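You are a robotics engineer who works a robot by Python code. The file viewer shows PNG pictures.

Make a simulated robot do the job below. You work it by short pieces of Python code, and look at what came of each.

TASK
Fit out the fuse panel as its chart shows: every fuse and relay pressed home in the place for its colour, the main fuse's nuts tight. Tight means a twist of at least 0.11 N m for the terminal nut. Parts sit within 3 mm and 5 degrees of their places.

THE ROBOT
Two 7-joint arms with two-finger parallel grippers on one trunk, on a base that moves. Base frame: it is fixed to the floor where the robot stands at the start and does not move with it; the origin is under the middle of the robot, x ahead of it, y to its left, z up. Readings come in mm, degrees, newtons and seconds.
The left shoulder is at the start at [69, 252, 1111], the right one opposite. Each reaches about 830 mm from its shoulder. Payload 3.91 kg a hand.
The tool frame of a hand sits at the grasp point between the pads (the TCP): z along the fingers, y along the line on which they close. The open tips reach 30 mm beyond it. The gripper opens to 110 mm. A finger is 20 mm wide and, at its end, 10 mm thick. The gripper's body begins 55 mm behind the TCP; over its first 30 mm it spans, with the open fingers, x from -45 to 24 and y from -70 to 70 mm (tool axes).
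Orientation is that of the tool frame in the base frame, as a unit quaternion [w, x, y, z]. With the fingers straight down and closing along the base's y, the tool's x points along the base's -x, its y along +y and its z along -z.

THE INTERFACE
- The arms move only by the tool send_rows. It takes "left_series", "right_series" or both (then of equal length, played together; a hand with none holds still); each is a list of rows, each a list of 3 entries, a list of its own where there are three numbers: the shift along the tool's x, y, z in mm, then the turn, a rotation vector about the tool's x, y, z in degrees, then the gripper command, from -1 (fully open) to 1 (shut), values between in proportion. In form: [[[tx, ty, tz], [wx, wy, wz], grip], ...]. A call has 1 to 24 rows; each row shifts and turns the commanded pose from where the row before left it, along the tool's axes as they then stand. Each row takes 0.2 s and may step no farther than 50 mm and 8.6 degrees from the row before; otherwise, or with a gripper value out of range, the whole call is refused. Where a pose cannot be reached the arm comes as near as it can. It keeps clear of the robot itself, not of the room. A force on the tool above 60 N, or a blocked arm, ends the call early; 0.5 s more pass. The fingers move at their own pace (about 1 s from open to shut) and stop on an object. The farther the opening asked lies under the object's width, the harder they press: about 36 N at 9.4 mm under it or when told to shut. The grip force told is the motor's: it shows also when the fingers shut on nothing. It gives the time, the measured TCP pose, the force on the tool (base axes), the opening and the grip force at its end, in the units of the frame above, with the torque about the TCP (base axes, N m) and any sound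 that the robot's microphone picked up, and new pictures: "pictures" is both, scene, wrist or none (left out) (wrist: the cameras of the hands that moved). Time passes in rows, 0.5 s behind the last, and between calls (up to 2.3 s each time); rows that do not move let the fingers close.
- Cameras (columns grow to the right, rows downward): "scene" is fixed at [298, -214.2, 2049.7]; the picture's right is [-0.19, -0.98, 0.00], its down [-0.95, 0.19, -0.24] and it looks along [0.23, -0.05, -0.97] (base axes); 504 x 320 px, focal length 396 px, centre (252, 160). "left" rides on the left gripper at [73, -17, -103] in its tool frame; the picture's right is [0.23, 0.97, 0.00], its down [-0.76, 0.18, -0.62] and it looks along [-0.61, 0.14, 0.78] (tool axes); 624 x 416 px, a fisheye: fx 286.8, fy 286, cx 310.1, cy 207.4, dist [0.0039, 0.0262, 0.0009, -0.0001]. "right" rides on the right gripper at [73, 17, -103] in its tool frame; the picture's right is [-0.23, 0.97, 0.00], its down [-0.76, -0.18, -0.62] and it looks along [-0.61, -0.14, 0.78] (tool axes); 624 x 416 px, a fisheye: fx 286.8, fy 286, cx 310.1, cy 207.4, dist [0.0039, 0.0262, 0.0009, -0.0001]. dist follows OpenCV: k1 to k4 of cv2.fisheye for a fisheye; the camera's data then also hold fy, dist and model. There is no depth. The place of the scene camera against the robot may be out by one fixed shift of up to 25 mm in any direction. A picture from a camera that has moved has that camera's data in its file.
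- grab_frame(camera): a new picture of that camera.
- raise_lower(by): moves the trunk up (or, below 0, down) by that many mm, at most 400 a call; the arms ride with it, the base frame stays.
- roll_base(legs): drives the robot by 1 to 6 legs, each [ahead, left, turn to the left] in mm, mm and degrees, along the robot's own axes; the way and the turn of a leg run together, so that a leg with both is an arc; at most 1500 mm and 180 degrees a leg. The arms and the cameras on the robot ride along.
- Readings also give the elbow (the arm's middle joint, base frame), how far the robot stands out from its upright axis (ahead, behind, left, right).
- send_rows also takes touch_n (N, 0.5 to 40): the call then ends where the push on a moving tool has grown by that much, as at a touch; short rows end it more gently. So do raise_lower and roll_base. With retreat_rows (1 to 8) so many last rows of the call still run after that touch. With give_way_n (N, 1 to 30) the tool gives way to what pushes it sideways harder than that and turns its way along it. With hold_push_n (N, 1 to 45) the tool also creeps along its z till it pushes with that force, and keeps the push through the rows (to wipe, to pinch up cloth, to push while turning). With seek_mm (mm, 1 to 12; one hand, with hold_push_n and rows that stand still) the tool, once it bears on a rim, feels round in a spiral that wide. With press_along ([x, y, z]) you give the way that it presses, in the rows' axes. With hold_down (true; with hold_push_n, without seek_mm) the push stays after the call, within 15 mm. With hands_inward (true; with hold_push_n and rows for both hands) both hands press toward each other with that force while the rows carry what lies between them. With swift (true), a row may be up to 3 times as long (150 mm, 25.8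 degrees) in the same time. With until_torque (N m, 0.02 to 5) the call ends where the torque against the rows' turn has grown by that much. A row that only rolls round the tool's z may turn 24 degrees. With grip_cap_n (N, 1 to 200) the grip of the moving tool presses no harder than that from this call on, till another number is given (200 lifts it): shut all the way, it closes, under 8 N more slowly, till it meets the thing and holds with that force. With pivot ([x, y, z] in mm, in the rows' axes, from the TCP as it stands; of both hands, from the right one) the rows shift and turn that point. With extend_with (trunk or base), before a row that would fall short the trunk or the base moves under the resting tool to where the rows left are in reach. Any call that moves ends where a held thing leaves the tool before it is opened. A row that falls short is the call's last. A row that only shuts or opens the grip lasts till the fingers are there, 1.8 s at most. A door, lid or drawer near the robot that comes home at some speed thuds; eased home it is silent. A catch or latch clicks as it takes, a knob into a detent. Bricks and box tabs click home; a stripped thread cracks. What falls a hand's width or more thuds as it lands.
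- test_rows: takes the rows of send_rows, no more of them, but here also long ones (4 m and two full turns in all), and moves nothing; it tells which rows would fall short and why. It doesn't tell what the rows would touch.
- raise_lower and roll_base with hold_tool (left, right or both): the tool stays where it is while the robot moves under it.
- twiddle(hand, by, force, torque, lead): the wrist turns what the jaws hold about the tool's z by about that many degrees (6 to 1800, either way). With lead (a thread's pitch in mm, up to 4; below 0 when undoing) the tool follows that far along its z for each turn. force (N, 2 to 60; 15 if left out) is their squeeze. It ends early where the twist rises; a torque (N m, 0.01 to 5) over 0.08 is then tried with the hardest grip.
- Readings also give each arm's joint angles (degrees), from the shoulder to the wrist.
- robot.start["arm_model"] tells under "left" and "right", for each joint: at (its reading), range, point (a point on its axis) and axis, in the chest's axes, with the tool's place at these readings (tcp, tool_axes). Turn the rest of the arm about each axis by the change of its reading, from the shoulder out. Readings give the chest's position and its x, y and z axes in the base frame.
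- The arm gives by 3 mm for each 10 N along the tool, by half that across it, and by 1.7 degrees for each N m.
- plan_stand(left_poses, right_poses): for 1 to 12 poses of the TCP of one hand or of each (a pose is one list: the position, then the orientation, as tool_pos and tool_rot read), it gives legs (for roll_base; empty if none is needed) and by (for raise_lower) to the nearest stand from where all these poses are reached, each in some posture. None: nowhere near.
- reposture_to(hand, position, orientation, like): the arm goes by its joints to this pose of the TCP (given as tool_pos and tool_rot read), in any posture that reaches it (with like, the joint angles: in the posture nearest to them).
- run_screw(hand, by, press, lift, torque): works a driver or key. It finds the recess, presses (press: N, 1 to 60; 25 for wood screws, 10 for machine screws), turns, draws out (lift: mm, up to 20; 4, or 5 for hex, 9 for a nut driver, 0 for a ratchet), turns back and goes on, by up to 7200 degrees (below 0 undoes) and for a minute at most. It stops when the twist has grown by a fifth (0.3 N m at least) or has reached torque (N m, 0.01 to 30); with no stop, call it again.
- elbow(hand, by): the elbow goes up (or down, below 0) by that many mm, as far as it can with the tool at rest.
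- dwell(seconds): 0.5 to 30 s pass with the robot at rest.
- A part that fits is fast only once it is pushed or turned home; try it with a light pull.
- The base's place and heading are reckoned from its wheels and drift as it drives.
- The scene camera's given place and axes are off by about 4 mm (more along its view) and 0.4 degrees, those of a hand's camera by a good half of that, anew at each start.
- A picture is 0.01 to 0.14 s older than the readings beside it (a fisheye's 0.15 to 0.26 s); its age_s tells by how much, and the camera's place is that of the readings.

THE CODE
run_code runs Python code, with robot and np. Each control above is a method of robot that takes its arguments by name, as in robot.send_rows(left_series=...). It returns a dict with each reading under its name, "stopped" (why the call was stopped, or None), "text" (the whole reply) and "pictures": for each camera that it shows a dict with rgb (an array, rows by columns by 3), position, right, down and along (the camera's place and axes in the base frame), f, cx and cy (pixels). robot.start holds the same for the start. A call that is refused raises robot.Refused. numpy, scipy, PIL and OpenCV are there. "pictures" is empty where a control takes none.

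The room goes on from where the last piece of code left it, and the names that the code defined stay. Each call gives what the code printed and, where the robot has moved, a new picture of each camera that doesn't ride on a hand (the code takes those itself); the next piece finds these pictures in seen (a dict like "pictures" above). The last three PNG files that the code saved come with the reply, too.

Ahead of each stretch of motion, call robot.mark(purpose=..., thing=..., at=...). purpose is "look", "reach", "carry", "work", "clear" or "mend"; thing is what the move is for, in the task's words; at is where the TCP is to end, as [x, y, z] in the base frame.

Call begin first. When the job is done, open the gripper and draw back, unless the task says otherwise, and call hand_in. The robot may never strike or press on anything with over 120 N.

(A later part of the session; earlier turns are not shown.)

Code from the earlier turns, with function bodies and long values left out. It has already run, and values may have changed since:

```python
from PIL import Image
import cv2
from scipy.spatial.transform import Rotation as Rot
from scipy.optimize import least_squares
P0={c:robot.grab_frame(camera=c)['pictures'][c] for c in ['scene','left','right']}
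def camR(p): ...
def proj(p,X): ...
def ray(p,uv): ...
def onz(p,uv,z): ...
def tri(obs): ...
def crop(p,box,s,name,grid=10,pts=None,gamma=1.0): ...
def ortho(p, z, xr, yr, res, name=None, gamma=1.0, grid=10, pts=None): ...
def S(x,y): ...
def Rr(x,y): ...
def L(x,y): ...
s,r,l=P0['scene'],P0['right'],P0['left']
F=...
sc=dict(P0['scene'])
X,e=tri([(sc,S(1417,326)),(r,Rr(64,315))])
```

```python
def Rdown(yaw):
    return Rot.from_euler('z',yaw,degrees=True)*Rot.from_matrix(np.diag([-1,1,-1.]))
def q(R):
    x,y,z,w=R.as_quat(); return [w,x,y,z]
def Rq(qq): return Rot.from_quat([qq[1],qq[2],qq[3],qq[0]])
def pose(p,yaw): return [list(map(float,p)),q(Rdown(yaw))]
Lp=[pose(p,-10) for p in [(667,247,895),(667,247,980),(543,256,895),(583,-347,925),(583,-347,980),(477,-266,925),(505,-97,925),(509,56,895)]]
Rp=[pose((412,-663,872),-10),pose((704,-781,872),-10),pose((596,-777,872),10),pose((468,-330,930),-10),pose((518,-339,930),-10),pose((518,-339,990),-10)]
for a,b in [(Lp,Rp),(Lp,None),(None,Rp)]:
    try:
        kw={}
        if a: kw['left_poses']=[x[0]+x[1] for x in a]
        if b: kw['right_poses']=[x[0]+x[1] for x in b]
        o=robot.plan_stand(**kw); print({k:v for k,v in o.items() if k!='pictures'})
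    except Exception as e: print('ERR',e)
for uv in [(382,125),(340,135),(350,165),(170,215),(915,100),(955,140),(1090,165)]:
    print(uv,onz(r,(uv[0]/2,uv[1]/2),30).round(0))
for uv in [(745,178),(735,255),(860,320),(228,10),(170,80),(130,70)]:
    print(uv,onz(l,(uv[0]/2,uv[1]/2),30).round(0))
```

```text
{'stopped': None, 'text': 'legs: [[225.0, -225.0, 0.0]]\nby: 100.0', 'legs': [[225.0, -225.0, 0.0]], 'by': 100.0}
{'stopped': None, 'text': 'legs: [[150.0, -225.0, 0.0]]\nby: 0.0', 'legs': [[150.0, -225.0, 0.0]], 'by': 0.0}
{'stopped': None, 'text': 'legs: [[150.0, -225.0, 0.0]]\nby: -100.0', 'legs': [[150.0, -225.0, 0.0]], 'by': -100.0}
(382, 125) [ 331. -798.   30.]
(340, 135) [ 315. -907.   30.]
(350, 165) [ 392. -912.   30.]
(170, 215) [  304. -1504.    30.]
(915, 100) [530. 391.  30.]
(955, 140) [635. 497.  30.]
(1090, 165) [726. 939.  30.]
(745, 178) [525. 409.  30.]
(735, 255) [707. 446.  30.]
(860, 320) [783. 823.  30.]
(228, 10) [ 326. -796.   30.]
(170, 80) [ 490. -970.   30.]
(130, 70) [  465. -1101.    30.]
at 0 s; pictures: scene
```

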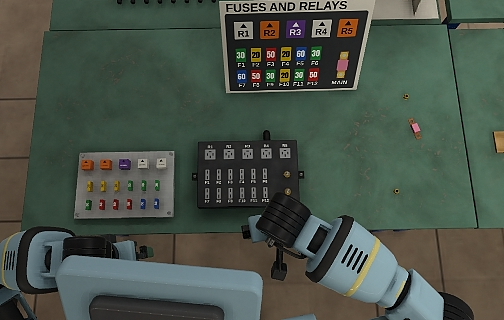

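```python
AM=robot.start['arm_model']
def fk(hand,qd):
    m=AM[hand]; R=np.eye(3); t=np.zeros(3); pts=[]
    for i in range(7):
        a=np.array(m['axis'][i]);p=np.array(m['point'][i]); pts.append(R@p+t)
        Ri=Rot.from_rotvec(a/np.linalg.norm(a)*np.radians(qd[i]-m['at'][i])).as_matrix()
        t=R@(p-Ri@p)+t; R=R@Ri
    return R@np.array(m['tcp'])+t, R@np.array(m['tool_axes']).T, pts
CA=np.array(robot.start['chest axes']).T; CP=np.array(robot.start['chest position'])
def ik(hand,p,R,q0):
    rg=np.array(AM[hand]['range']); mid=rg.mean(1); half=(rg[:,1]-rg[:,0])/2
    pc=CA.T@(p-CP); Rc=CA.T@R
    def f(x):
        t,RR,_=fk(hand,x)
        return np.r_[t-pc,300*Rot.from_matrix(RR@Rc.T).as_rotvec(),1.0*((x-mid)/half)**3]
    o=least_squares(f,np.clip(q0,rg[:,0]+1,rg[:,1]-1),bounds=(rg[:,0],rg[:,1]))
    t,RR,pts=fk(hand,o.x)
    return o.x,np.linalg.norm(t-pc),np.minimum(o.x-rg[:,0],rg[:,1]-o.x).min(),CA@pts[3]+CP
for uc,vc in [(150,-190),(200,-190),(230,-190)]:
    print('stand',uc,vc)
    for hand,pts in [('left',[(614,359,895),(490,346,895),(491,143,895),(491,143,980),(614,135,895),(514,-8,925),(514,-8,990),(516,-179,925),(634,-240,925),(634,-240,990)]),('right',[(521,-581,872),(829,-647,872),(722,-662,872),(518,-244,930),(569,-244,930),(518,-244,1000)])]:
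        for u,v,z in pts:
            x,e,mg,el=ik(hand,np.array([u-uc,v-vc,z]),Rdown(0).as_matrix(),AM[hand]['at'])
            print(hand,(u,v,z),x.round(0),round(e,1),round(mg),el.round(0))
```

```text
stand 150 -190
left (614, 359, 895) [ 106.   80.  -79.   90.  -92.   88. -170.] 0.0 2 [ 157.  574. 1097.]
left (490, 346, 895) [  59.  106.  -47.  115.  -83.   71. -166.] 0.0 6 [  51.  577. 1184.]
left (491, 143, 895) [ 103.   81.  -79.  138.  -95.   89. -123.] 0.0 6 [ 150.  576. 1094.]
left (491, 143, 980) [ 118.   80.  -76.  137.  -80.   99. -122.] 0.0 7 [ 156.  574. 1117.]
left (614, 135, 895) [ 116.   64.  -91.  113.  -93.   87. -131.] 0.0 28 [ 241.  538. 1101.]
left (514, -8, 925) [124.  49. -95. 135. -88.  87. -95.] 0.0 9 [ 308.  485. 1130.]
left (514, -8, 990) [132.  49. -90. 133. -77.  91. -96.] 0.0 11 [ 303.  484. 1165.]
left (516, -179, 925) [127.  16. -97. 118. -85.  82. -79.] 0.0 26 [ 395.  316. 1155.]
left (634, -240, 925) [ 125.    4.  -97.   85.  -83.   84. -100.] 0.0 27 [ 402.  246. 1145.]
left (634, -240, 990) [ 132.    4.  -95.   84.  -76.   88. -101.] 0.0 27 [ 395.  245. 1186.]
right (521, -581, 872) [  -1.  110.   11.  128.  -88.   64. -135.] 0.0 16 [ 154. -564. 1197.]
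right (829, -647, 872) [ -64.  141.   87.   44.  -90.   82. -172.] 21.6 0 [ 347. -438. 1092.]
right (722, -662, 872) [ -42.  127.   48.   73.  -70.   69. -168.] 0.0 4 [ 282. -504. 1164.]
right (518, -244, 930) [-59. 147.  90. 128. -89.  86. -85.] 32.6 0 [ 365. -408. 1120.]
right (569, -244, 930) [-60. 147.  90. 120. -89.  86. -93.] 35.5 0 [ 365. -408. 1118.]
right (518, -244, 1000) [-46. 147.  90. 126. -76.  85. -87.] 32.7 0 [ 355. -408. 1186.]
stand 200 -190
left (614, 359, 895) [  85.   88.  -60.  101.  -92.   87. -168.] 0.0 4 [ 108.  584. 1103.]
left (490, 346, 895) [  75.  113.  -64.  123.  -84.   69. -168.] 0.0 4 [   3.  568. 1194.]
left (491, 143, 895) [ 100.   86.  -77.  144.  -94.   88. -123.] 13.6 0 [ 119.  582. 1101.]
left (491, 143, 980) [ 116.   86.  -71.  144.  -77.   99. -121.] 9.4 0 [ 123.  582. 1117.]
left (614, 135, 895) [ 113.   70.  -88.  124.  -94.   88. -126.] 0.0 20 [ 209.  555. 1097.]
left (514, -8, 925) [124.  50. -94. 144. -88.  87. -87.] 1.4 0 [ 304.  489. 1130.]
left (514, -8, 990) [132.  51. -87. 143. -75.  91. -88.] 0.0 1 [ 298.  490. 1166.]
left (516, -179, 925) [128.  14. -97. 126. -85.  81. -69.] 0.0 18 [ 396.  306. 1159.]
left (634, -240, 925) [126.   6. -97.  96. -83.  83. -91.] 0.0 29 [ 401.  255. 1150.]
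left (634, -240, 990) [133.   6. -94.  95. -76.  86. -92.] 0.0 29 [ 394.  256. 1192.]
right (521, -581, 872) [  20.  109.  -12.  137.  -92.   62. -133.] 0.0 7 [ 115. -569. 1207.]
right (829, -647, 872) [ -61.  134.   80.   54.  -84.   82. -172.] 0.1 0 [ 323. -470. 1104.]
right (722, -662, 872) [ -33.  120.   40.   87.  -74.   66. -162.] 0.0 10 [ 242. -531. 1177.]
right (518, -244, 930) [-59. 147.  90. 136. -88.  85. -77.] 34.8 0 [ 365. -408. 1121.]
right (569, -244, 930) [-59. 147.  90. 128. -89.  86. -85.] 32.6 0 [ 365. -408. 1120.]
right (518, -244, 1000) [-43. 147.  90. 134. -73.  83. -79.] 33.8 0 [ 351. -408. 1200.]
stand 230 -190
left (614, 359, 895) [  36.  102.  -22.  106.  -82.   73. -168.] 0.0 4 [  90.  579. 1173.]
left (490, 346, 895) [  81.  118.  -71.  126.  -85.   68. -169.] 0.0 3 [ -26.  560. 1198.]
left (491, 143, 895) [  99.   89.  -77.  144.  -92.   87. -125.] 33.4 0 [ 103.  584. 1105.]
left (491, 143, 980) [ 119.   89.  -73.  144.  -73.  100. -123.] 29.2 0 [ 106.  584. 1119.]
left (614, 135, 895) [ 110.   74.  -86.  130.  -94.   89. -124.] 0.0 14 [ 189.  564. 1095.]
left (514, -8, 925) [124.  48. -95. 144. -86.  87. -85.] 21.8 0 [ 312.  481. 1132.]
left (514, -8, 990) [133.  49. -86. 144. -71.  92. -85.] 14.8 0 [ 303.  484. 1169.]
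left (516, -179, 925) [128.  13. -96. 130. -86.  81. -63.] 0.0 14 [ 397.  295. 1161.]
left (634, -240, 925) [127.   6. -97. 102. -84.  82. -85.] 0.0 29 [ 401.  256. 1153.]
left (634, -240, 990) [134.   6. -93. 101. -76.  86. -87.] 0.0 29 [ 393.  258. 1195.]
right (521, -581, 872) [  33.  110.  -26.  142.  -95.   61. -132.] 0.0 2 [  90. -569. 1214.]
right (829, -647, 872) [ -46.  132.   52.   66.  -69.   70. -169.] 0.0 3 [ 306. -484. 1155.]
right (722, -662, 872) [ -26.  116.   34.   95.  -76.   66. -160.] 0.0 12 [ 217. -544. 1181.]
right (518, -244, 930) [-59. 147.  90. 141. -88.  85. -72.] 38.5 0 [ 365. -408. 1122.]
right (569, -244, 930) [-59. 147.  90. 133. -88.  86. -80.] 33.3 0 [ 365. -408. 1120.]
right (518, -244, 1000) [-41. 147.  90. 139. -71.  80. -75.] 36.7 0 [ 348. -408. 1210.]
at 0 s; pictures: none, as the robot has not moved
```

```python
for uc,vc,hd in [(120,-160,0),(120,-130,0),(100,-150,0),(130,-150,10)]:
    print('stand',uc,vc,hd)
    Rh=Rot.from_euler('z',hd,degrees=True)
    for u,v,z in [(614,359,895),(490,346,895),(491,143,895),(491,143,980),(514,-8,925),(516,-179,925),(634,-240,925),(634,-240,990)]:
        x,e,mg,el=ik('left',Rh.inv().apply(np.array([u-uc,v-vc,z])),Rdown(-hd).as_matrix(),AM['left']['at'])
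        print((u,v,z),x.round(0),round(e,1),round(mg),el.round(0))
for uc,vc in [(200,-250),(220,-230),(220,-130)]:
    print('right',uc,vc)
    for q0 in [AM['right']['at'],[120,40,90,110,90,85,100]]:
        for u,v,z in [(521,-581,872),(829,-647,872),(722,-662,872),(518,-244,930),(569,-244,930)]:
            x,e,mg,el=ik('right',np.array([u-uc,v-vc,z]),Rdown(0).as_matrix(),q0)
            print((u,v,z),x.round(0),round(e,1),round(mg),el.round(0))
```

```text
stand 120 -160 0
(614, 359, 895) [ 111.   74.  -85.   88.  -92.   88. -166.] 0.0 6 [ 189.  564. 1097.]
(490, 346, 895) [  37.  105.  -24.  115.  -83.   70. -160.] 0.0 12 [  87.  577. 1186.]
(491, 143, 895) [ 112.   72.  -87.  134.  -95.   89. -118.] 0.0 10 [ 199.  559. 1095.]
(491, 143, 980) [ 125.   72.  -84.  133.  -81.   97. -118.] 0.0 11 [ 202.  558. 1127.]
(514, -8, 925) [125.  42. -96. 127. -87.  86. -96.] 0.0 17 [ 334.  454. 1136.]
(516, -179, 925) [127.  11. -97. 108. -84.  82. -84.] 0.0 33 [ 399.  287. 1154.]
(634, -240, 925) [ 124.   -3.  -97.   72.  -83.   85. -106.] 0.0 20 [ 400.  206. 1138.]
(634, -240, 990) [ 131.   -3.  -95.   70.  -76.   89. -108.] 0.0 20 [ 393.  204. 1179.]
stand 120 -130 0
(614, 359, 895) [ 112.   73.  -85.   92.  -92.   88. -161.] 0.0 11 [ 194.  562. 1097.]
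(490, 346, 895) [  30.  106.  -16.  119.  -83.   69. -154.] 0.0 18 [  98.  575. 1192.]
(491, 143, 895) [ 115.   67.  -90.  135.  -94.   88. -112.] 0.0 9 [ 228.  546. 1098.]
(491, 143, 980) [ 127.   66.  -87.  134.  -80.   96. -112.] 0.0 10 [ 229.  545. 1135.]
(514, -8, 925) [126.  37. -97. 125. -87.  85. -92.] 0.0 19 [ 353.  427. 1141.]
(516, -179, 925) [127.   6. -97. 103. -84.  82. -83.] 0.0 29 [ 401.  257. 1153.]
(634, -240, 925) [ 124.   -8.  -96.   65.  -83.   86. -107.] 0.0 15 [ 394.  174. 1133.]
(634, -240, 990) [ 131.   -9.  -95.   63.  -77.   90. -109.] 0.0 14 [ 388.  171. 1175.]
stand 100 -150 0
(614, 359, 895) [ 113.   70.  -87.   85.  -92.   88. -166.] 0.0 6 [ 209.  555. 1099.]
(490, 346, 895) [  22.  104.   -8.  113.  -82.   70. -158.] 0.0 14 [ 109.  575. 1184.]
(491, 143, 895) [ 114.   68.  -89.  130.  -94.   88. -118.] 0.0 14 [ 220.  550. 1098.]
(491, 143, 980) [ 126.   68.  -87.  129.  -81.   96. -118.] 0.0 15 [ 222.  548. 1132.]
(514, -8, 925) [125.  40. -96. 122. -87.  85. -98.] 0.0 22 [ 343.  442. 1138.]
(516, -179, 925) [127.   9. -97. 103. -84.  82. -87.] 0.0 32 [ 400.  277. 1152.]
(634, -240, 925) [ 123.   -6.  -96.   63.  -83.   86. -111.] 0.0 17 [ 396.  186. 1133.]
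(634, -240, 990) [ 131.   -7.  -95.   62.  -77.   90. -112.] 0.0 16 [ 391.  183. 1174.]
stand 130 -150 10
(614, 359, 895) [ 117.   58.  -92.   82.  -90.   87. -166.] 0.0 6 [ 273.  517. 1104.]
(490, 346, 895) [ 108.   78.  -82.  111.  -93.   88. -156.] 0.0 16 [ 168.  571. 1096.]
(491, 143, 895) [ 119.   55.  -95.  127.  -93.   86. -118.] 0.0 17 [ 284.  508. 1107.]
(491, 143, 980) [ 130.   55.  -91.  126.  -80.   93. -118.] 0.0 18 [ 281.  507. 1150.]
(514, -8, 925) [127.  27. -97. 119. -86.  84. -99.] 0.0 25 [ 376.  379. 1147.]
(516, -179, 925) [127.  -2. -96.  99. -83.  82. -90.] 0.0 21 [ 399.  210. 1152.]
(634, -240, 925) [ 123.  -19.  -95.   56.  -84.   87. -115.] 0.0 4 [ 373.  113. 1127.]
(634, -240, 990) [ 131.  -20.  -93.   54.  -77.   91. -116.] 0.0 3 [ 367.  110. 1169.]
right 200 -250
(521, -581, 872) [  -5.  112.   15.  142.  -95.   63. -118.] 0.0 2 [ 167. -558. 1203.]
(829, -647, 872) [ -50.  139.   57.   62.  -70.   72. -164.] 0.0 8 [ 337. -450. 1146.]
(722, -662, 872) [ -34.  124.   42.   94.  -75.   65. -152.] 0.0 20 [ 259. -518. 1184.]
(518, -244, 930) [-59. 147.  90. 135. -89.  80. -78.] 77.7 0 [ 365. -408. 1119.]
(569, -244, 930) [-60. 147.  90. 128. -89.  81. -85.] 75.7 0 [ 365. -408. 1118.]
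(521, -581, 872) [161. -23. 147. 142.  89.  39.  82.] 0.3 0 [ 318. -137. 1302.]
(829, -647, 872) [122. -14. 105.  62.  81.  78. 134.] 0.0 9 [ 399. -199. 1119.]
(722, -662, 872) [137. -18. 124.  94.  72.  62. 114.] 0.0 5 [ 382. -172. 1196.]
(518, -244, 930) [170. -23. 147. 144.  78.  65.  89.] 249.9 0 [ 286. -137. 1338.]
(569, -244, 930) [167. -23. 147. 132.  75.  67. 100.] 252.6 0 [ 299. -137. 1325.]
right 220 -230
(521, -581, 872) [  11.  109.   -2.  144.  -96.   63. -122.] 0.0 0 [ 133. -566. 1206.]
(829, -647, 872) [ -47.  135.   54.   67.  -70.   71. -164.] 0.0 8 [ 319. -470. 1154.]
(722, -662, 872) [ -29.  120.   38.   97.  -76.   65. -154.] 0.0 18 [ 237. -531. 1186.]
(518, -244, 930) [-59. 147.  90. 138. -89.  82. -75.] 65.4 0 [ 365. -408. 1120.]
(569, -244, 930) [-59. 147.  90. 131. -89.  82. -82.] 61.5 0 [ 365. -408. 1119.]
(521, -581, 872) [161. -18. 144. 144.  92.  38.  73.] 0.0 0 [ 326. -163. 1306.]
(829, -647, 872) [123. -14. 107.  67.  80.  77. 128.] 0.0 9 [ 399. -200. 1126.]
(722, -662, 872) [137. -17. 122.  97.  74.  63. 109.] 0.0 6 [ 385. -179. 1194.]
(518, -244, 930) [170. -23. 147. 144.  76.  63.  90.] 234.2 0 [ 286. -137. 1338.]
(569, -244, 930) [170. -23. 147. 144.  81.  63.  88.] 235.5 0 [ 286. -137. 1338.]
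right 220 -130
(521, -581, 872) [  48.  111.  -42.  133.  -90.   61. -147.] 0.0 11 [  58. -571. 1210.]
(829, -647, 872) [ -64.  126.   86.   60.  -90.   83. -172.] 13.4 0 [ 290. -503. 1096.]
(722, -662, 872) [ -29.  114.   36.   84.  -74.   68. -171.] 0.0 1 [ 213. -548. 1170.]
(518, -244, 930) [-44. 147.  76. 142. -84.  76. -74.] 0.0 0 [ 353. -409. 1192.]
(569, -244, 930) [-40. 147.  71. 133. -82.  73. -84.] 0.0 0 [ 348. -410. 1207.]
(521, -581, 872) [141. -14. 119. 133.  89.  59.  66.] 0.0 9 [ 380. -199. 1221.]
(829, -647, 872) [118.   2.  99.  51.  85.  82. 127.] 0.0 25 [ 401. -292. 1100.]
(722, -662, 872) [124.  -6. 105.  84.  83.  76. 104.] 0.0 17 [ 403. -248. 1132.]
(518, -244, 930) [170. -23. 147. 144.  76.  56.  91.] 157.1 0 [ 286. -137. 1338.]
(569, -244, 930) [170. -23. 147. 140.  76.  57.  94.] 158.7 0 [ 286. -137. 1338.]
at 0 s; pictures: none, as the robot has not moved
```

```python
for uc,vc in [(110,-140),(200,-140),(190,-260),(170,-300)]:
    print('right',uc,vc)
    for q0 in [[120,50,-90,110,-90,85,-110]]:
        for u,v,z,yw in [(521,-581,872,0),(829,-647,872,0),(722,-662,872,22),(518,-244,930,0),(569,-244,930,0)]:
            x,e,mg,el=ik('right',np.array([u-uc,v-vc,z]),Rdown(yw).as_matrix(),q0)
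            print((u,v,z),x.round(0),round(e,1),round(mg),el.round(0))
```

```text
right 110 -140
(521, -581, 872) [  97.   83.  -75.  115.  -95.   85. -148.] 0.0 24 [ 137. -579. 1092.]
(829, -647, 872) [ 117.   39.  -97.   41.  -90.   78. -172.] 56.7 0 [ 346. -439. 1096.]
(722, -662, 872) [ 130.   58. -116.   78.  -90.   72. -172.] 53.2 0 [ 270. -519. 1134.]
(518, -244, 930) [127.  33. -97. 121. -86.  85. -93.] 0.0 23 [ 363. -408. 1147.]
(569, -244, 930) [ 126.   31.  -97.  110.  -85.   85. -102.] 0.0 30 [ 368. -398. 1145.]
right 200 -140
(521, -581, 872) [  38.  109.  -30.  132.  -89.   62. -145.] 0.0 12 [  82. -572. 1206.]
(829, -647, 872) [ 116.   50.  -94.   56.  -90.   82. -172.] 16.8 0 [ 305. -489. 1095.]
(722, -662, 872) [ 139.   68. -125.   93.  -90.   73. -172.] 35.0 0 [ 212. -553. 1143.]
(518, -244, 930) [127.  33. -96. 137. -86.  84. -76.] 0.0 7 [ 363. -408. 1151.]
(569, -244, 930) [127.  34. -96. 128. -86.  84. -86.] 0.0 16 [ 361. -411. 1148.]
right 190 -260
(521, -581, 872) [ 100.   80.  -81.  140. -100.   87. -119.] 0.0 4 [ 156. -574. 1086.]
(829, -647, 872) [ 116.   41.  -93.   59.  -89.   84. -163.] 0.0 9 [ 338. -450. 1093.]
(722, -662, 872) [ 114.   62.  -92.   92.  -92.   84. -172.] 0.0 0 [ 253. -531. 1094.]
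(518, -244, 930) [129.  10. -96. 120. -84.  82. -71.] 0.0 24 [ 398. -281. 1162.]
(569, -244, 930) [128.  12. -97. 112. -84.  82. -81.] 0.0 32 [ 398. -290. 1158.]
right 170 -300
(521, -581, 872) [ 109.   70.  -90.  138.  -99.   87. -112.] 0.0 6 [ 210. -554. 1085.]
(829, -647, 872) [ 116.   35.  -94.   53.  -89.   84. -161.] 0.0 11 [ 360. -417. 1093.]
(722, -662, 872) [ 116.   55.  -93.   90.  -92.   84. -168.] 0.0 4 [ 283. -509. 1096.]
(518, -244, 930) [128.   4. -96. 110. -83.  82. -75.] 0.0 27 [ 400. -245. 1160.]
(569, -244, 930) [127.   5. -97. 102. -83.  83. -84.] 0.0 28 [ 401. -250. 1156.]
at 0 s; pictures: none, as the robot has not moved
```

```python
ST={'last':robot.start}
def brief(o,h='left'):
    ST['last']=o
    print('t',o['t'],'stop:',o['stopped'],'pos',o[h+'_tool_pos'],'rv',(Rq(o[h+'_tool_rot'])*Rdown(0).inv()).as_rotvec(degrees=True).round(2),'F',o[h+'_contact_force'],'M',o[h+'_moment'],'w',o[h+'_grip_width'],'gf',o[h+'_grasp_force'])
    known=('t:','left_','right_','trunk travel','robot x','stands out','chest ')
    ex=[x for x in o['text'].split('\n') if not x.startswith(known)]
    if ex: print('   ',ex)
robot.mark(purpose='reach',thing='relays and fuses in the tray',at=[444,-130,1153])
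o=robot.roll_base(legs=[[92,-151,-10]])
print(o['text']); ST['last']=o
P1={c:robot.grab_frame(camera=c)['pictures'][c] for c in ['left','right']}
for c in P1: crop(P1[c],(0,0,624,416),2,c+'.png',grid=0)
```

```text
t: 2.1
left_tool_pos: [440.0, -128.5, 1153.7]
left_tool_rot: [0.0, 0.085, 0.996, -0.001]
left_contact_force: [0.4, 0.2, -0.3]
left_moment: [0.0, 0.03, 0.01]
left_grip_width: 109.9
left_grasp_force: 0.0
left_joint angles: [132.7, 24.0, -60.8, 113.4, -62.2, 115.2, -80.8]
left_elbow: [503.3, 133.3, 1199.9]
right_tool_pos: [377.0, -466.0, 1202.9]
right_tool_rot: [0.0, 0.085, 0.996, 0.001]
right_contact_force: [0.9, 0.1, -0.5]
right_moment: [-0.02, 0.03, 0.0]
right_grip_width: 110.2
right_grasp_force: 0.2
right_joint angles: [20.1, 136.4, 43.3, 114.2, -36.9, 91.7, -132.6]
right_elbow: [123.8, -637.7, 1360.7]
trunk travel left (down, up): [-375.0, 139.0]
robot x, y, heading: [76.8, -156.1, -9.8]
stands out: [441.0, 300.0, 436.0, 545.0]
chest position: [126.0, -166.6, 1119.7]
chest axes: [[0.8622, -0.1499, -0.4839], [0.1709, 0.9853, -0.0005], [0.4769, -0.0823, 0.8751]]
at 2 s; pictures: scene, left.png, right.png
```

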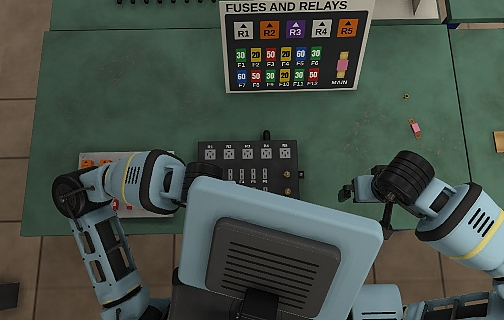

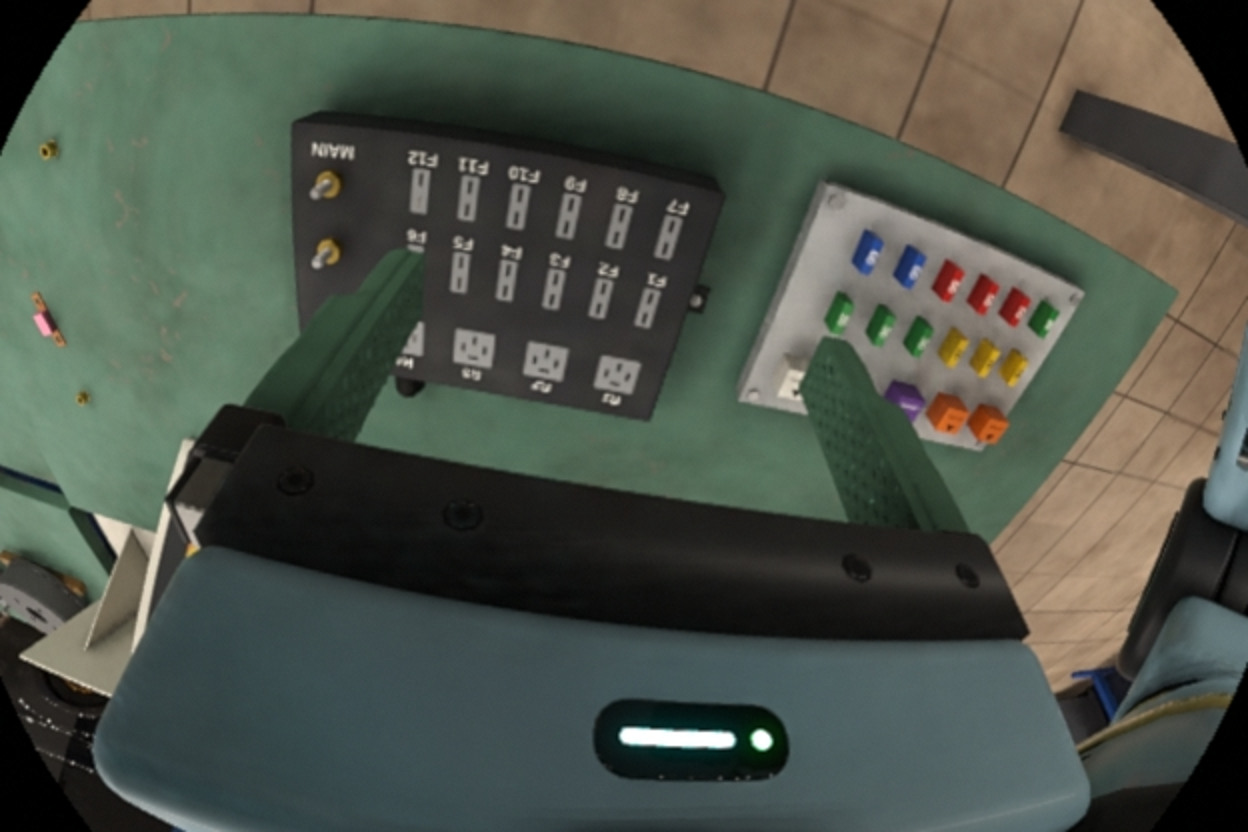

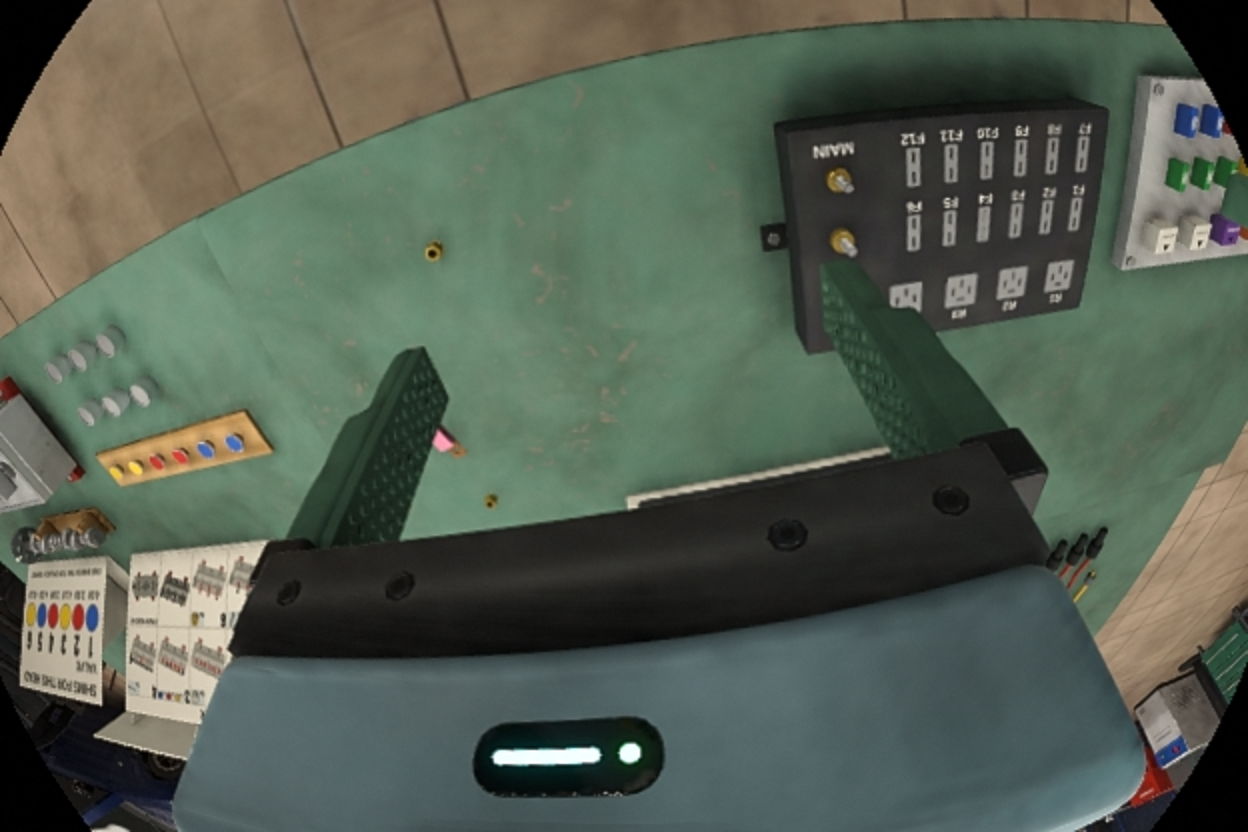

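```python
from scipy.ndimage import gaussian_filter
def snap(h):
    o=robot.grab_frame(camera=h); p=dict(o['pictures'][h])
    last=ST['last']; p['tp']=np.array(last[h+'_tool_pos']); p['tR']=Rq(last[h+'_tool_rot']).as_matrix(); p['hand']=h
    return p
for h in ['left','right']:
    for PP,o in [(P0,robot.start),(P1,ST['last'])]:
        p=PP[h]; p['tp']=np.array(o[h+'_tool_pos']); p['tR']=Rq(o[h+'_tool_rot']).as_matrix(); p['hand']=h
        print(h,(p['tR'].T@(p['position']-p['tp'])).round(2),(p['tR'].T@camR(p)).T.round(4).tolist())
print(robot.grab_frame(camera='left').keys())
def frame(org,yaw):
    c,s_=np.cos(np.radians(yaw)),np.sin(np.radians(yaw))
    return lambda u,v,w=0: np.array([org[0]+c*u-s_*v,org[1]+s_*u+c*v,org[2]+w])
def patch(p,C,yaw,hu,hv,res=.25,color=False):
    us=np.arange(hu,-hu-1e-6,-res); vs=np.arange(hv,-hv-1e-6,-res)
    U,V=np.meshgrid(us,vs,indexing='ij'); c,s_=np.cos(np.radians(yaw)),np.sin(np.radians(yaw))
    X=np.c_[C[0]+c*U.ravel()-s_*V.ravel(),C[1]+s_*U.ravel()+c*V.ravel(),np.full(U.size,C[2])]
    uv=proj(p,X).astype(np.float32)
    img=p['rgb'] if color else p['rgb'].astype(np.float32).mean(2)
    return cv2.remap(img,uv[:,0].reshape(U.shape),uv[:,1].reshape(U.shape),cv2.INTER_CUBIC)
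def show(imgs,name,s=1):
    H=max(i.shape[0] for i in imgs)
    out=[]
    for i in imgs:
        i=np.clip(i,0,255).astype(np.uint8)
        if i.ndim==2: i=np.stack([i]*3,2)
        out.append(np.pad(i,((0,H-i.shape[0]),(0,4),(0,0))))
    im=Image.fromarray(np.hstack(out)); im.resize((im.width*s,im.height*s),Image.BICUBIC).save(name)
im=patch(P1['left'],(545,-225,889),-10,110,160,.25,True); show([im],'a.png')
```

```text
left [  74.64  -16.36 -103.52] [[0.2289, 0.9735, -0.0001], [-0.7607, 0.1788, -0.624], [-0.6075, 0.1429, 0.7814]]
left [  73.6   -16.41 -103.08] [[0.2264, 0.974, -0.0014], [-0.7627, 0.1764, -0.6222], [-0.6058, 0.1419, 0.7828]]
right [  72.    16.9 -101.6] [[-0.229, 0.9734, -0.0004], [-0.7613, -0.1794, -0.6231], [-0.6066, -0.1424, 0.7821]]
right [  73.27   17.85 -101.45] [[-0.2301, 0.9732, 0.0027], [-0.7601, -0.178, -0.625], [-0.6077, -0.1458, 0.7806]]
dict_keys(['stopped', 'text', 'taken', 'pictures'])
at 2 s; pictures: a.png
```

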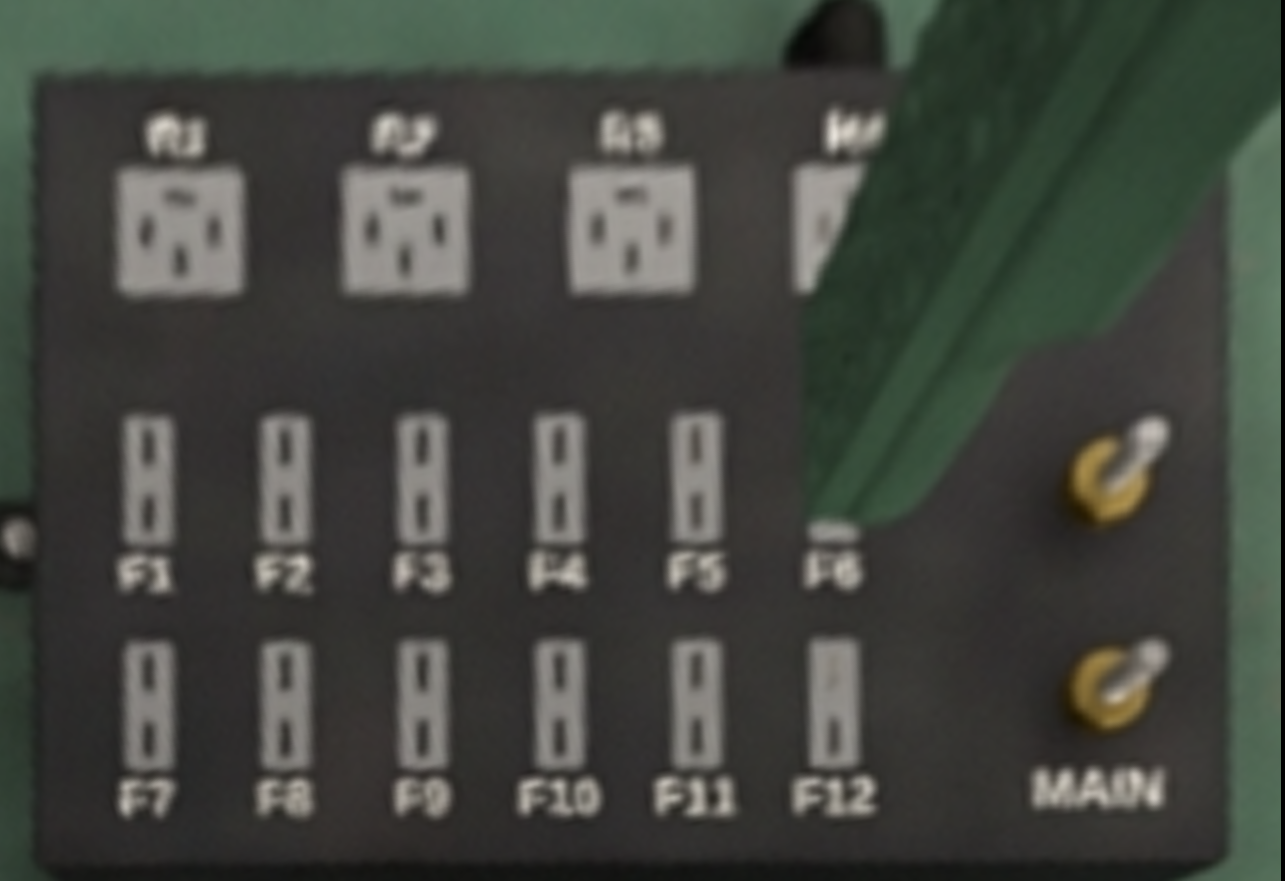

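```python
for h in ['left','right']:
    for PP in (P0,P1): print(h,PP[h]['position'],PP[h]['right'],PP[h]['down'],PP[h]['along'])
    p=snap(h); print(h,p['position'],p['right'],p['down'],p['along'])
def templ(kind,res=.25):
    hu,hv=(18,8.5) if kind=='F' else (18,18)
    us=np.arange(hu,-hu-1e-6,-res); vs=np.arange(hv,-hv-1e-6,-res); U,V=np.meshgrid(us,vs,indexing='ij')
    box=lambda u,v,a,b:np.clip((a-abs(U-u))/res+.5,0,1)*np.clip((b-abs(V-v))/res+.5,0,1)
    if kind=='F': T=box(0,0,16.2,6.2)-.6*(box(8,0,4.3,1)+box(-8,0,4.3,1))
    else: T=box(0,0,16,16)-.6*(box(8.5,0,1,3.6)+box(0,8.4,3.6,1)+box(0,-8.4,3.6,1)+box(-8,0,3.6,1))
    return gaussian_filter(T,2.5).astype(np.float32),hu,hv
TP={k:templ(k) for k in 'FR'}
def findsock(p,C,yaw,kind,sr=5,res=.25):
    T,hu,hv=TP[kind]
    im=patch(p,C,yaw,hu+sr,hv+sr,res)
    m=cv2.matchTemplate(im,T,cv2.TM_CCOEFF_NORMED)
    i,j=np.unravel_index(m.argmax(),m.shape)
    if i in(0,m.shape[0]-1) or j in (0,m.shape[1]-1): return None,0
    di=.5*(m[i-1,j]-m[i+1,j])/(m[i-1,j]-2*m[i,j]+m[i+1,j]); dj=.5*(m[i,j-1]-m[i,j+1])/(m[i,j-1]-2*m[i,j]+m[i,j+1])
    return frame(C,yaw)(sr-(i+di)*res,sr-(j+dj)*res),m[i,j]
# panel layout (u ahead, v left), origin at F1
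LAY={}
for i in range(6): LAY[f'F{i+1}']=(0,-34.*i); LAY[f'F{i+7}']=(-56,-34.*i)
for i in range(5): LAY[f'R{i+1}']=(62,-7.5-56.*i)
org=frame((545,-225,889),-10)(110-480*.25,160-150*.25); print(org)
def detect(p,org,yaw,thr=.85,names=None,sr=5):
    f=frame(org,yaw); out={}
    for k,(u,v) in LAY.items():
        if names is not None and k not in names: continue
        uv=proj(p,f(u,v))[0]
        if not(10<uv[0]<614 and 10<uv[1]<406): continue
        X,sc_=findsock(p,f(u,v),yaw,k[0],sr)
        if sc_>thr: out[k]=(proj(p,X)[0],X,sc_)
    return out
Rp_=Rot.from_euler('z',10,degrees=True)
for nm,p in [('l0',P0['left']),('r0',P0['right']),('l1',P1['left']),('r1',P1['right'])]:
    d=detect(p,org,-10,.8,sr=7); p['det']=d
    print(nm,{k:(Rp_.apply(v[1]-org)[:2]-LAY[k]).round(1).tolist()+[round(float(v[2]),2)] for k,v in d.items()})
```

```text
left [ 279.7   74.1 1256.4] [-0.2308  0.9729 -0.0014] [0.7616 0.1816 0.6222] [ 0.6056  0.1425 -0.7829]
left [ 364.7 -132.  1256.8] [-5.810e-02  9.983e-01 -6.000e-04] [0.7817 0.0458 0.622 ] [ 0.621   0.0356 -0.783 ]
left [ 364.7 -132.  1256.8] [-5.810e-02  9.983e-01 -6.000e-04] [0.7817 0.0458 0.622 ] [ 0.621   0.0356 -0.783 ]
right [ 278.1 -236.3 1304.6] [2.290e-01 9.734e-01 4.000e-04] [ 0.7613 -0.1794  0.6231] [ 0.6066 -0.1424 -0.7821]
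right [ 307.8 -436.2 1304.4] [ 3.917e-01  9.201e-01 -8.000e-04] [ 0.7188 -0.3054  0.6245] [ 0.5743 -0.2451 -0.781 ]
right [ 307.8 -436.2 1304.4] [ 3.917e-01  9.201e-01 -8.000e-04] [ 0.7188 -0.3054  0.6245] [ 0.5743 -0.2451 -0.781 ]
[ 556.42382423 -102.62456848  889.        ]
l0 {'F8': [3.5, -3.4, 0.96], 'F3': [4.0, -3.2, 0.93], 'F9': [3.8, -3.6, 0.95], 'F4': [4.2, -3.6, 0.94], 'F10': [4.1, -3.8, 0.95], 'F5': [4.5, -3.6, 0.93], 'F11': [4.4, -4.1, 0.93], 'F6': [4.8, -4.0, 0.95], 'F12': [4.6, -4.4, 0.95], 'R3': [4.5, -3.7, 0.92], 'R4': [5.0, -4.1, 0.93], 'R5': [5.4, -4.5, 0.93]}
r0 {}
l1 {'F1': [0.1, 0.4, 0.95], 'F7': [-0.2, 0.3, 0.95], 'F2': [0.2, 0.2, 0.95], 'F8': [-0.2, 0.1, 0.95], 'F3': [0.3, -0.0, 0.95], 'F9': [0.0, -0.1, 0.94], 'F4': [0.5, -0.3, 0.95], 'F10': [0.1, -0.4, 0.95], 'F5': [0.7, -0.6, 0.97], 'F11': [0.3, -0.7, 0.96], 'F12': [0.4, -0.9, 0.96], 'R1': [0.2, 0.0, 0.94], 'R2': [0.5, -0.4, 0.94], 'R3': [0.8, -0.9, 0.95]}
r1 {'F1': [3.3, -0.7, 0.93], 'F7': [3.2, -1.0, 0.93], 'F2': [3.4, -1.0, 0.95], 'F8': [3.3, -1.3, 0.93], 'F3': [3.6, -0.9, 0.96], 'F9': [3.5, -1.2, 0.94], 'F4': [3.9, -1.2, 0.95], 'F10': [3.5, -1.4, 0.96], 'F5': [4.0, -1.2, 0.96], 'F11': [3.7, -1.5, 0.95], 'F6': [4.1, -1.4, 0.95], 'F12': [3.8, -1.6, 0.94], 'R1': [3.3, -1.0, 0.94], 'R2': [3.6, -1.3, 0.95], 'R3': [4.0, -1.4, 0.95]}
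at 2 s; pictures: none, as the robot has not moved
```

```python
ortho(P1['left'],882,(440,740),(-30,350),.3,'a.png',gamma=.9,grid=20)
ortho(P0['left'],882,(440,740),(-30,350),.3,'b.png',gamma=.9,grid=20)
```

```text
at 2 s; pictures: a.png, b.png
```

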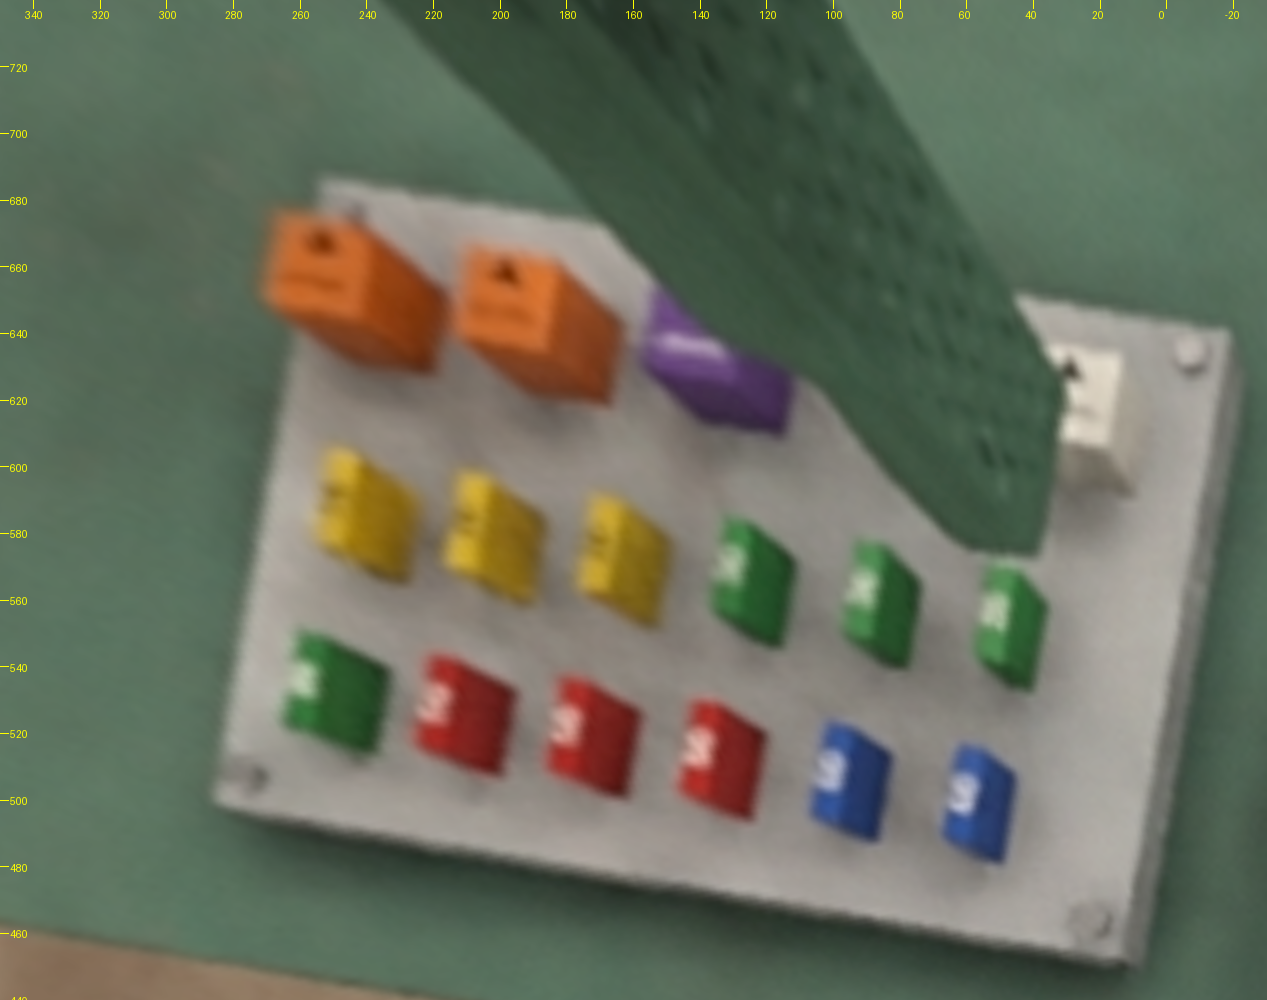

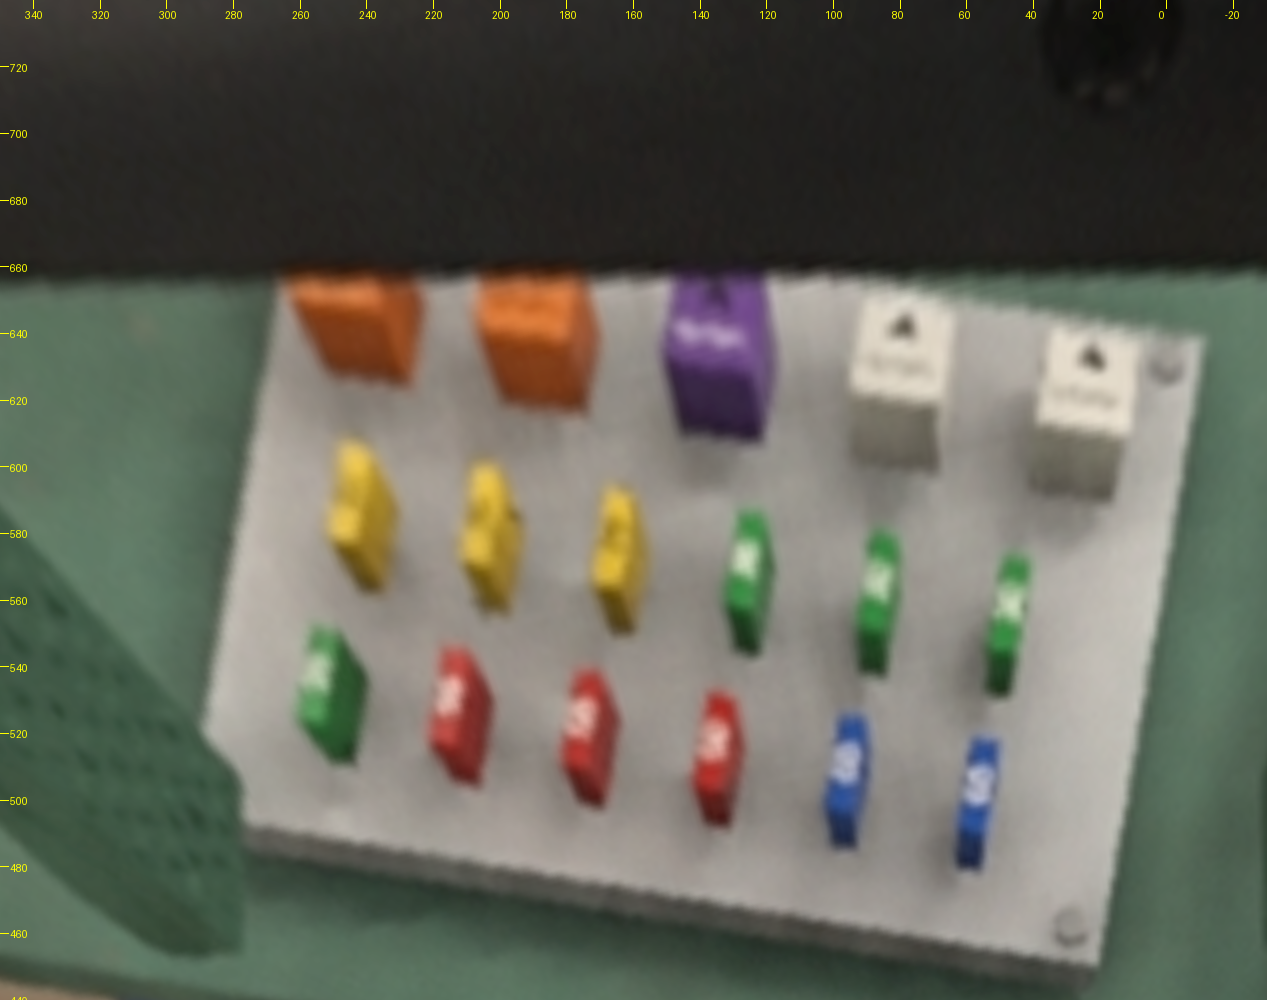

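```python
def gw(w): return float(np.clip(1-2*w/110.,-1,1))
def meas(h):
    o=ST['last']; return np.array(o[h+'_tool_pos']),Rq(o[h+'_tool_rot'])
CMD={h:meas(h) for h in ['left','right']}; GR={'left':-1.,'right':-1.}
LOG=[]
def mkrows(h,poses,grips,start=None):
    p,R=start or CMD[h]; rows=[]
    for (p2,R2),g in zip(poses,grips):
        rows.append([R.inv().apply(np.array(p2)-p).round(3).tolist(),(R.inv()*R2).as_rotvec(degrees=True).round(3).tolist(),float(g)])
        p,R=np.array(p2,float),R2
    return rows
def plan(h,wps,R1=None,step=42.,rstep=7.5,rad=25.,start=None,nmin=1):
    # polyline with rounded corners, eased at both ends
    p0,R0=start or CMD[h]; R1=R1 or R0
    pts=[np.array(p0,float)]+[np.array(w,float) for w in wps]
    dense=[pts[0]]
    for i in range(1,len(pts)-1):
        a,b,c=pts[i-1],pts[i],pts[i+1]
        la,lc=np.linalg.norm(b-a),np.linalg.norm(c-b)
        ra=min(rad,la*(.6 if i==1 else .5)); rc=min(rad*1.5,lc*.5)
        s0=b+(a-b)/max(la,1e-6)*ra; s1=b+(c-b)/max(lc,1e-6)*rc
        for t in np.linspace(0,1,10): dense.append((1-t)**2*s0+2*t*(1-t)*b+t*t*s1)
    dense.append(pts[-1]); dense=np.array(dense)
    cum=np.r_[0,np.cumsum(np.linalg.norm(np.diff(dense,axis=0),axis=1))]; Ltot=cum[-1]
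    rv=(R0.inv()*R1).as_rotvec(); ang=np.degrees(np.linalg.norm(rv))
    for n in range(nmin,25):
        w=np.ones(n)
        if n>=3: w[0]=.5;w[-1]=.4
        if n>=6: w[0]=.35;w[1]=.7;w[-1]=.3;w[-2]=.65
        w/=w.sum()
        if w.max()*Ltot<=step and w.max()*ang<=rstep: break
    ts=np.cumsum(w)
    return [(np.array([np.interp(t*Ltot,cum,dense[:,k]) for k in range(3)]),R0*Rot.from_rotvec(rv*t)) for t in ts]
def send(h,poses,g=None,quiet=False,**kw):
    if g is None: g=GR[h]
    gs=list(g) if hasattr(g,'__len__') else [g]*len(poses)
    rows=mkrows(h,poses,gs)
    o=robot.send_rows(**{h+'_series':rows},**kw); ST['last']=o; GR[h]=gs[-1]
    CMD[h]=(np.array(poses[-1][0],float),poses[-1][1])
    m=meas(h); err=m[0]-CMD[h][0]; LOG.append((h,CMD[h],o))
    if not quiet:
        brief(o,h); print('    meas-cmd',err.round(2),(m[1]*CMD[h][1].inv()).as_rotvec(degrees=True).round(2),'q',o[h+'_joint angles'],'chest z',o['chest position'][2])
    return o
def go(h,wps,R1=None,g=None,step=42.,rad=25.,nmin=1,**kw):
    return send(h,plan(h,wps,R1,step=step,rad=rad,nmin=nmin),g,**kw)
PICS=[P1['left']]
robot.mark(purpose='reach',thing='white relay',at=[620,26,900])
o=go('left',[(545,-40,1030)],Rdown(-10),gw(46))
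p=snap('left');PICS.append(p);crop(p,(0,0,624,416),2,'a.png',grid=0)
```

```text
t 3.8 stop: None pos [545.6, -38.5, 1029.6] rv [ 0.    0.11 -9.87] F [0.3, 0.1, -0.3] M [0.0, -0.02, 0.0] w 46.0 gf 0.0
    ["left joints allow a turn about the tool's z of: [60.0, -290.0]"]
    meas-cmd [ 0.6  1.5 -0.4] [0.01 0.11 0.13] q [131.6, 46.4, -85.4, 115.3, -76.1, 98.6, -109.7] chest z 1119.0
at 4 s; pictures: scene, a.png
```

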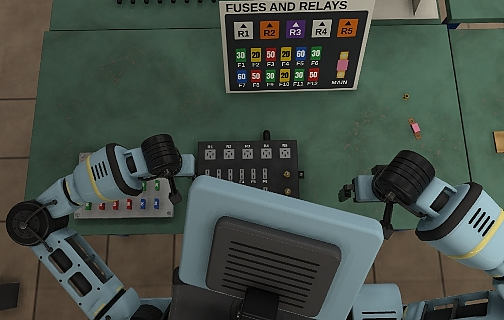

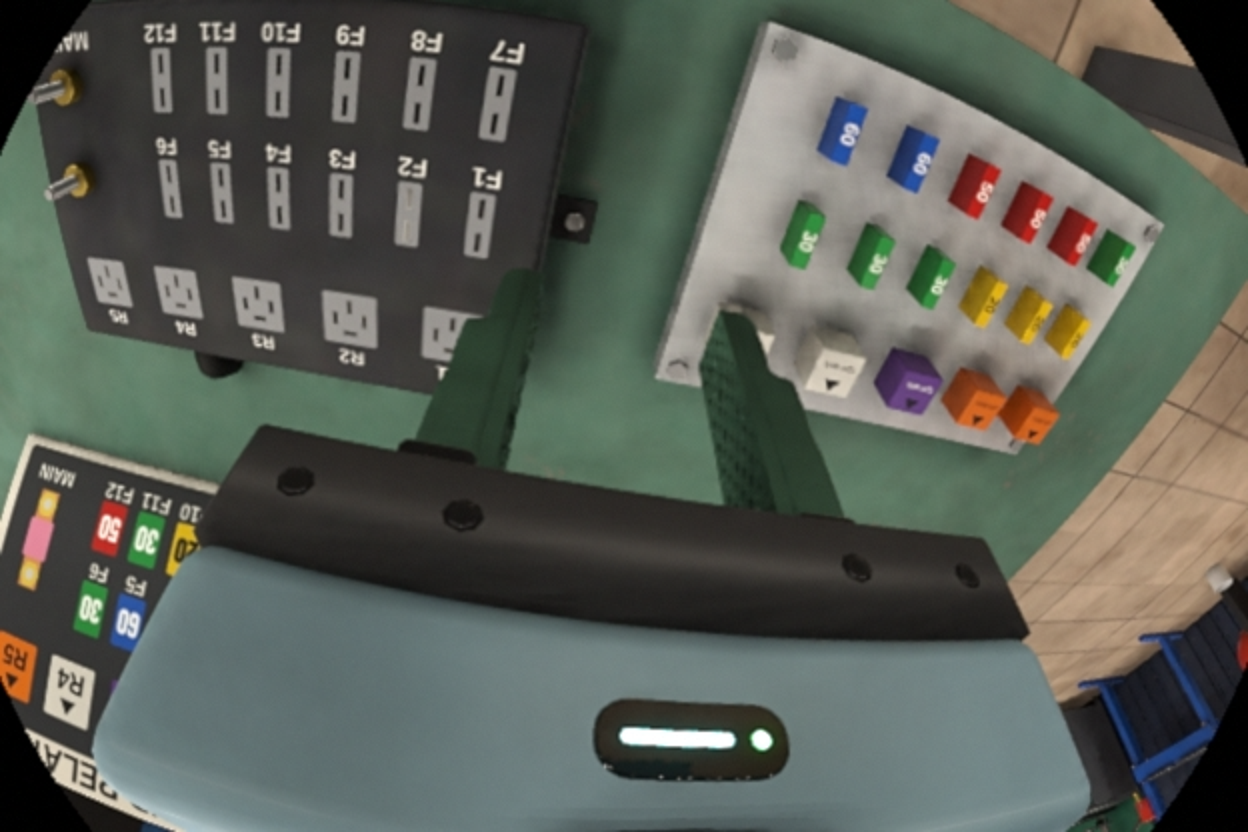

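```python
o=go('left',[(612,20,975),(619,26,945)],Rdown(-10),gw(46))
p=snap('left');PICS.append(p);crop(p,(0,0,624,416),2,'a.png',grid=0)
for p in PICS:
    d=detect(p,org,-10,.85,sr=6); p['det']=d
    print({k:(Rp_.apply(v[1]-org)[:2]-LAY[k]).round(1).tolist()+[round(float(v[2]),2)] for k,v in d.items()})
    print((p['tR'].T@(p['position']-p['tp'])).round(2))
```

```text
t 5.3 stop: None pos [618.5, 26.2, 944.0] rv [ 0.11  0.11 -9.87] F [0.5, 0.4, -0.1] M [-0.01, 0.0, -0.01] w 46.0 gf 0.1
    ["left joints allow a turn about the tool's z of: [40.0, -300.0]"]
    meas-cmd [-0.5  0.2 -1. ] [0.12 0.1  0.13] q [121.6, 52.9, -89.9, 105.2, -87.7, 91.9, -127.6] chest z 1122.3
{'F1': [0.1, 0.4, 0.95], 'F7': [-0.2, 0.3, 0.95], 'F2': [0.2, 0.2, 0.95], 'F8': [-0.2, 0.1, 0.95], 'F3': [0.3, -0.0, 0.95], 'F9': [0.0, -0.1, 0.94], 'F4': [0.5, -0.3, 0.95], 'F10': [0.1, -0.4, 0.95], 'F5': [0.7, -0.6, 0.97], 'F11': [0.3, -0.7, 0.96], 'F12': [0.4, -0.9, 0.96], 'R1': [0.2, 0.0, 0.94], 'R2': [0.5, -0.4, 0.94], 'R3': [0.8, -0.9, 0.95]}
[  73.6   -16.41 -103.08]
{'F1': [1.1, 2.0, 0.94], 'F7': [1.4, 1.8, 0.94], 'F2': [1.2, 2.2, 0.94], 'F8': [1.5, 1.9, 0.93], 'F3': [1.4, 2.3, 0.95], 'F9': [1.7, 2.1, 0.93], 'F4': [1.6, 2.5, 0.95], 'F10': [1.9, 2.2, 0.94], 'F5': [1.8, 2.6, 0.95], 'F11': [2.1, 2.3, 0.94], 'F6': [1.9, 2.8, 0.97], 'F12': [2.2, 2.5, 0.95], 'R2': [0.7, 2.1, 0.94], 'R3': [1.0, 2.5, 0.94], 'R4': [1.3, 2.8, 0.95], 'R5': [1.6, 3.1, 0.95]}
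[  73.44  -17.23 -102.05]
{'F1': [-0.2, 0.0, 0.93], 'F2': [-0.1, -0.2, 0.95], 'F3': [0.5, -0.3, 0.88], 'R1': [0.2, -0.4, 0.94], 'R2': [0.5, -0.8, 0.97]}
[  74.68  -14.69 -104.07]
at 5 s; pictures: scene, a.png
```

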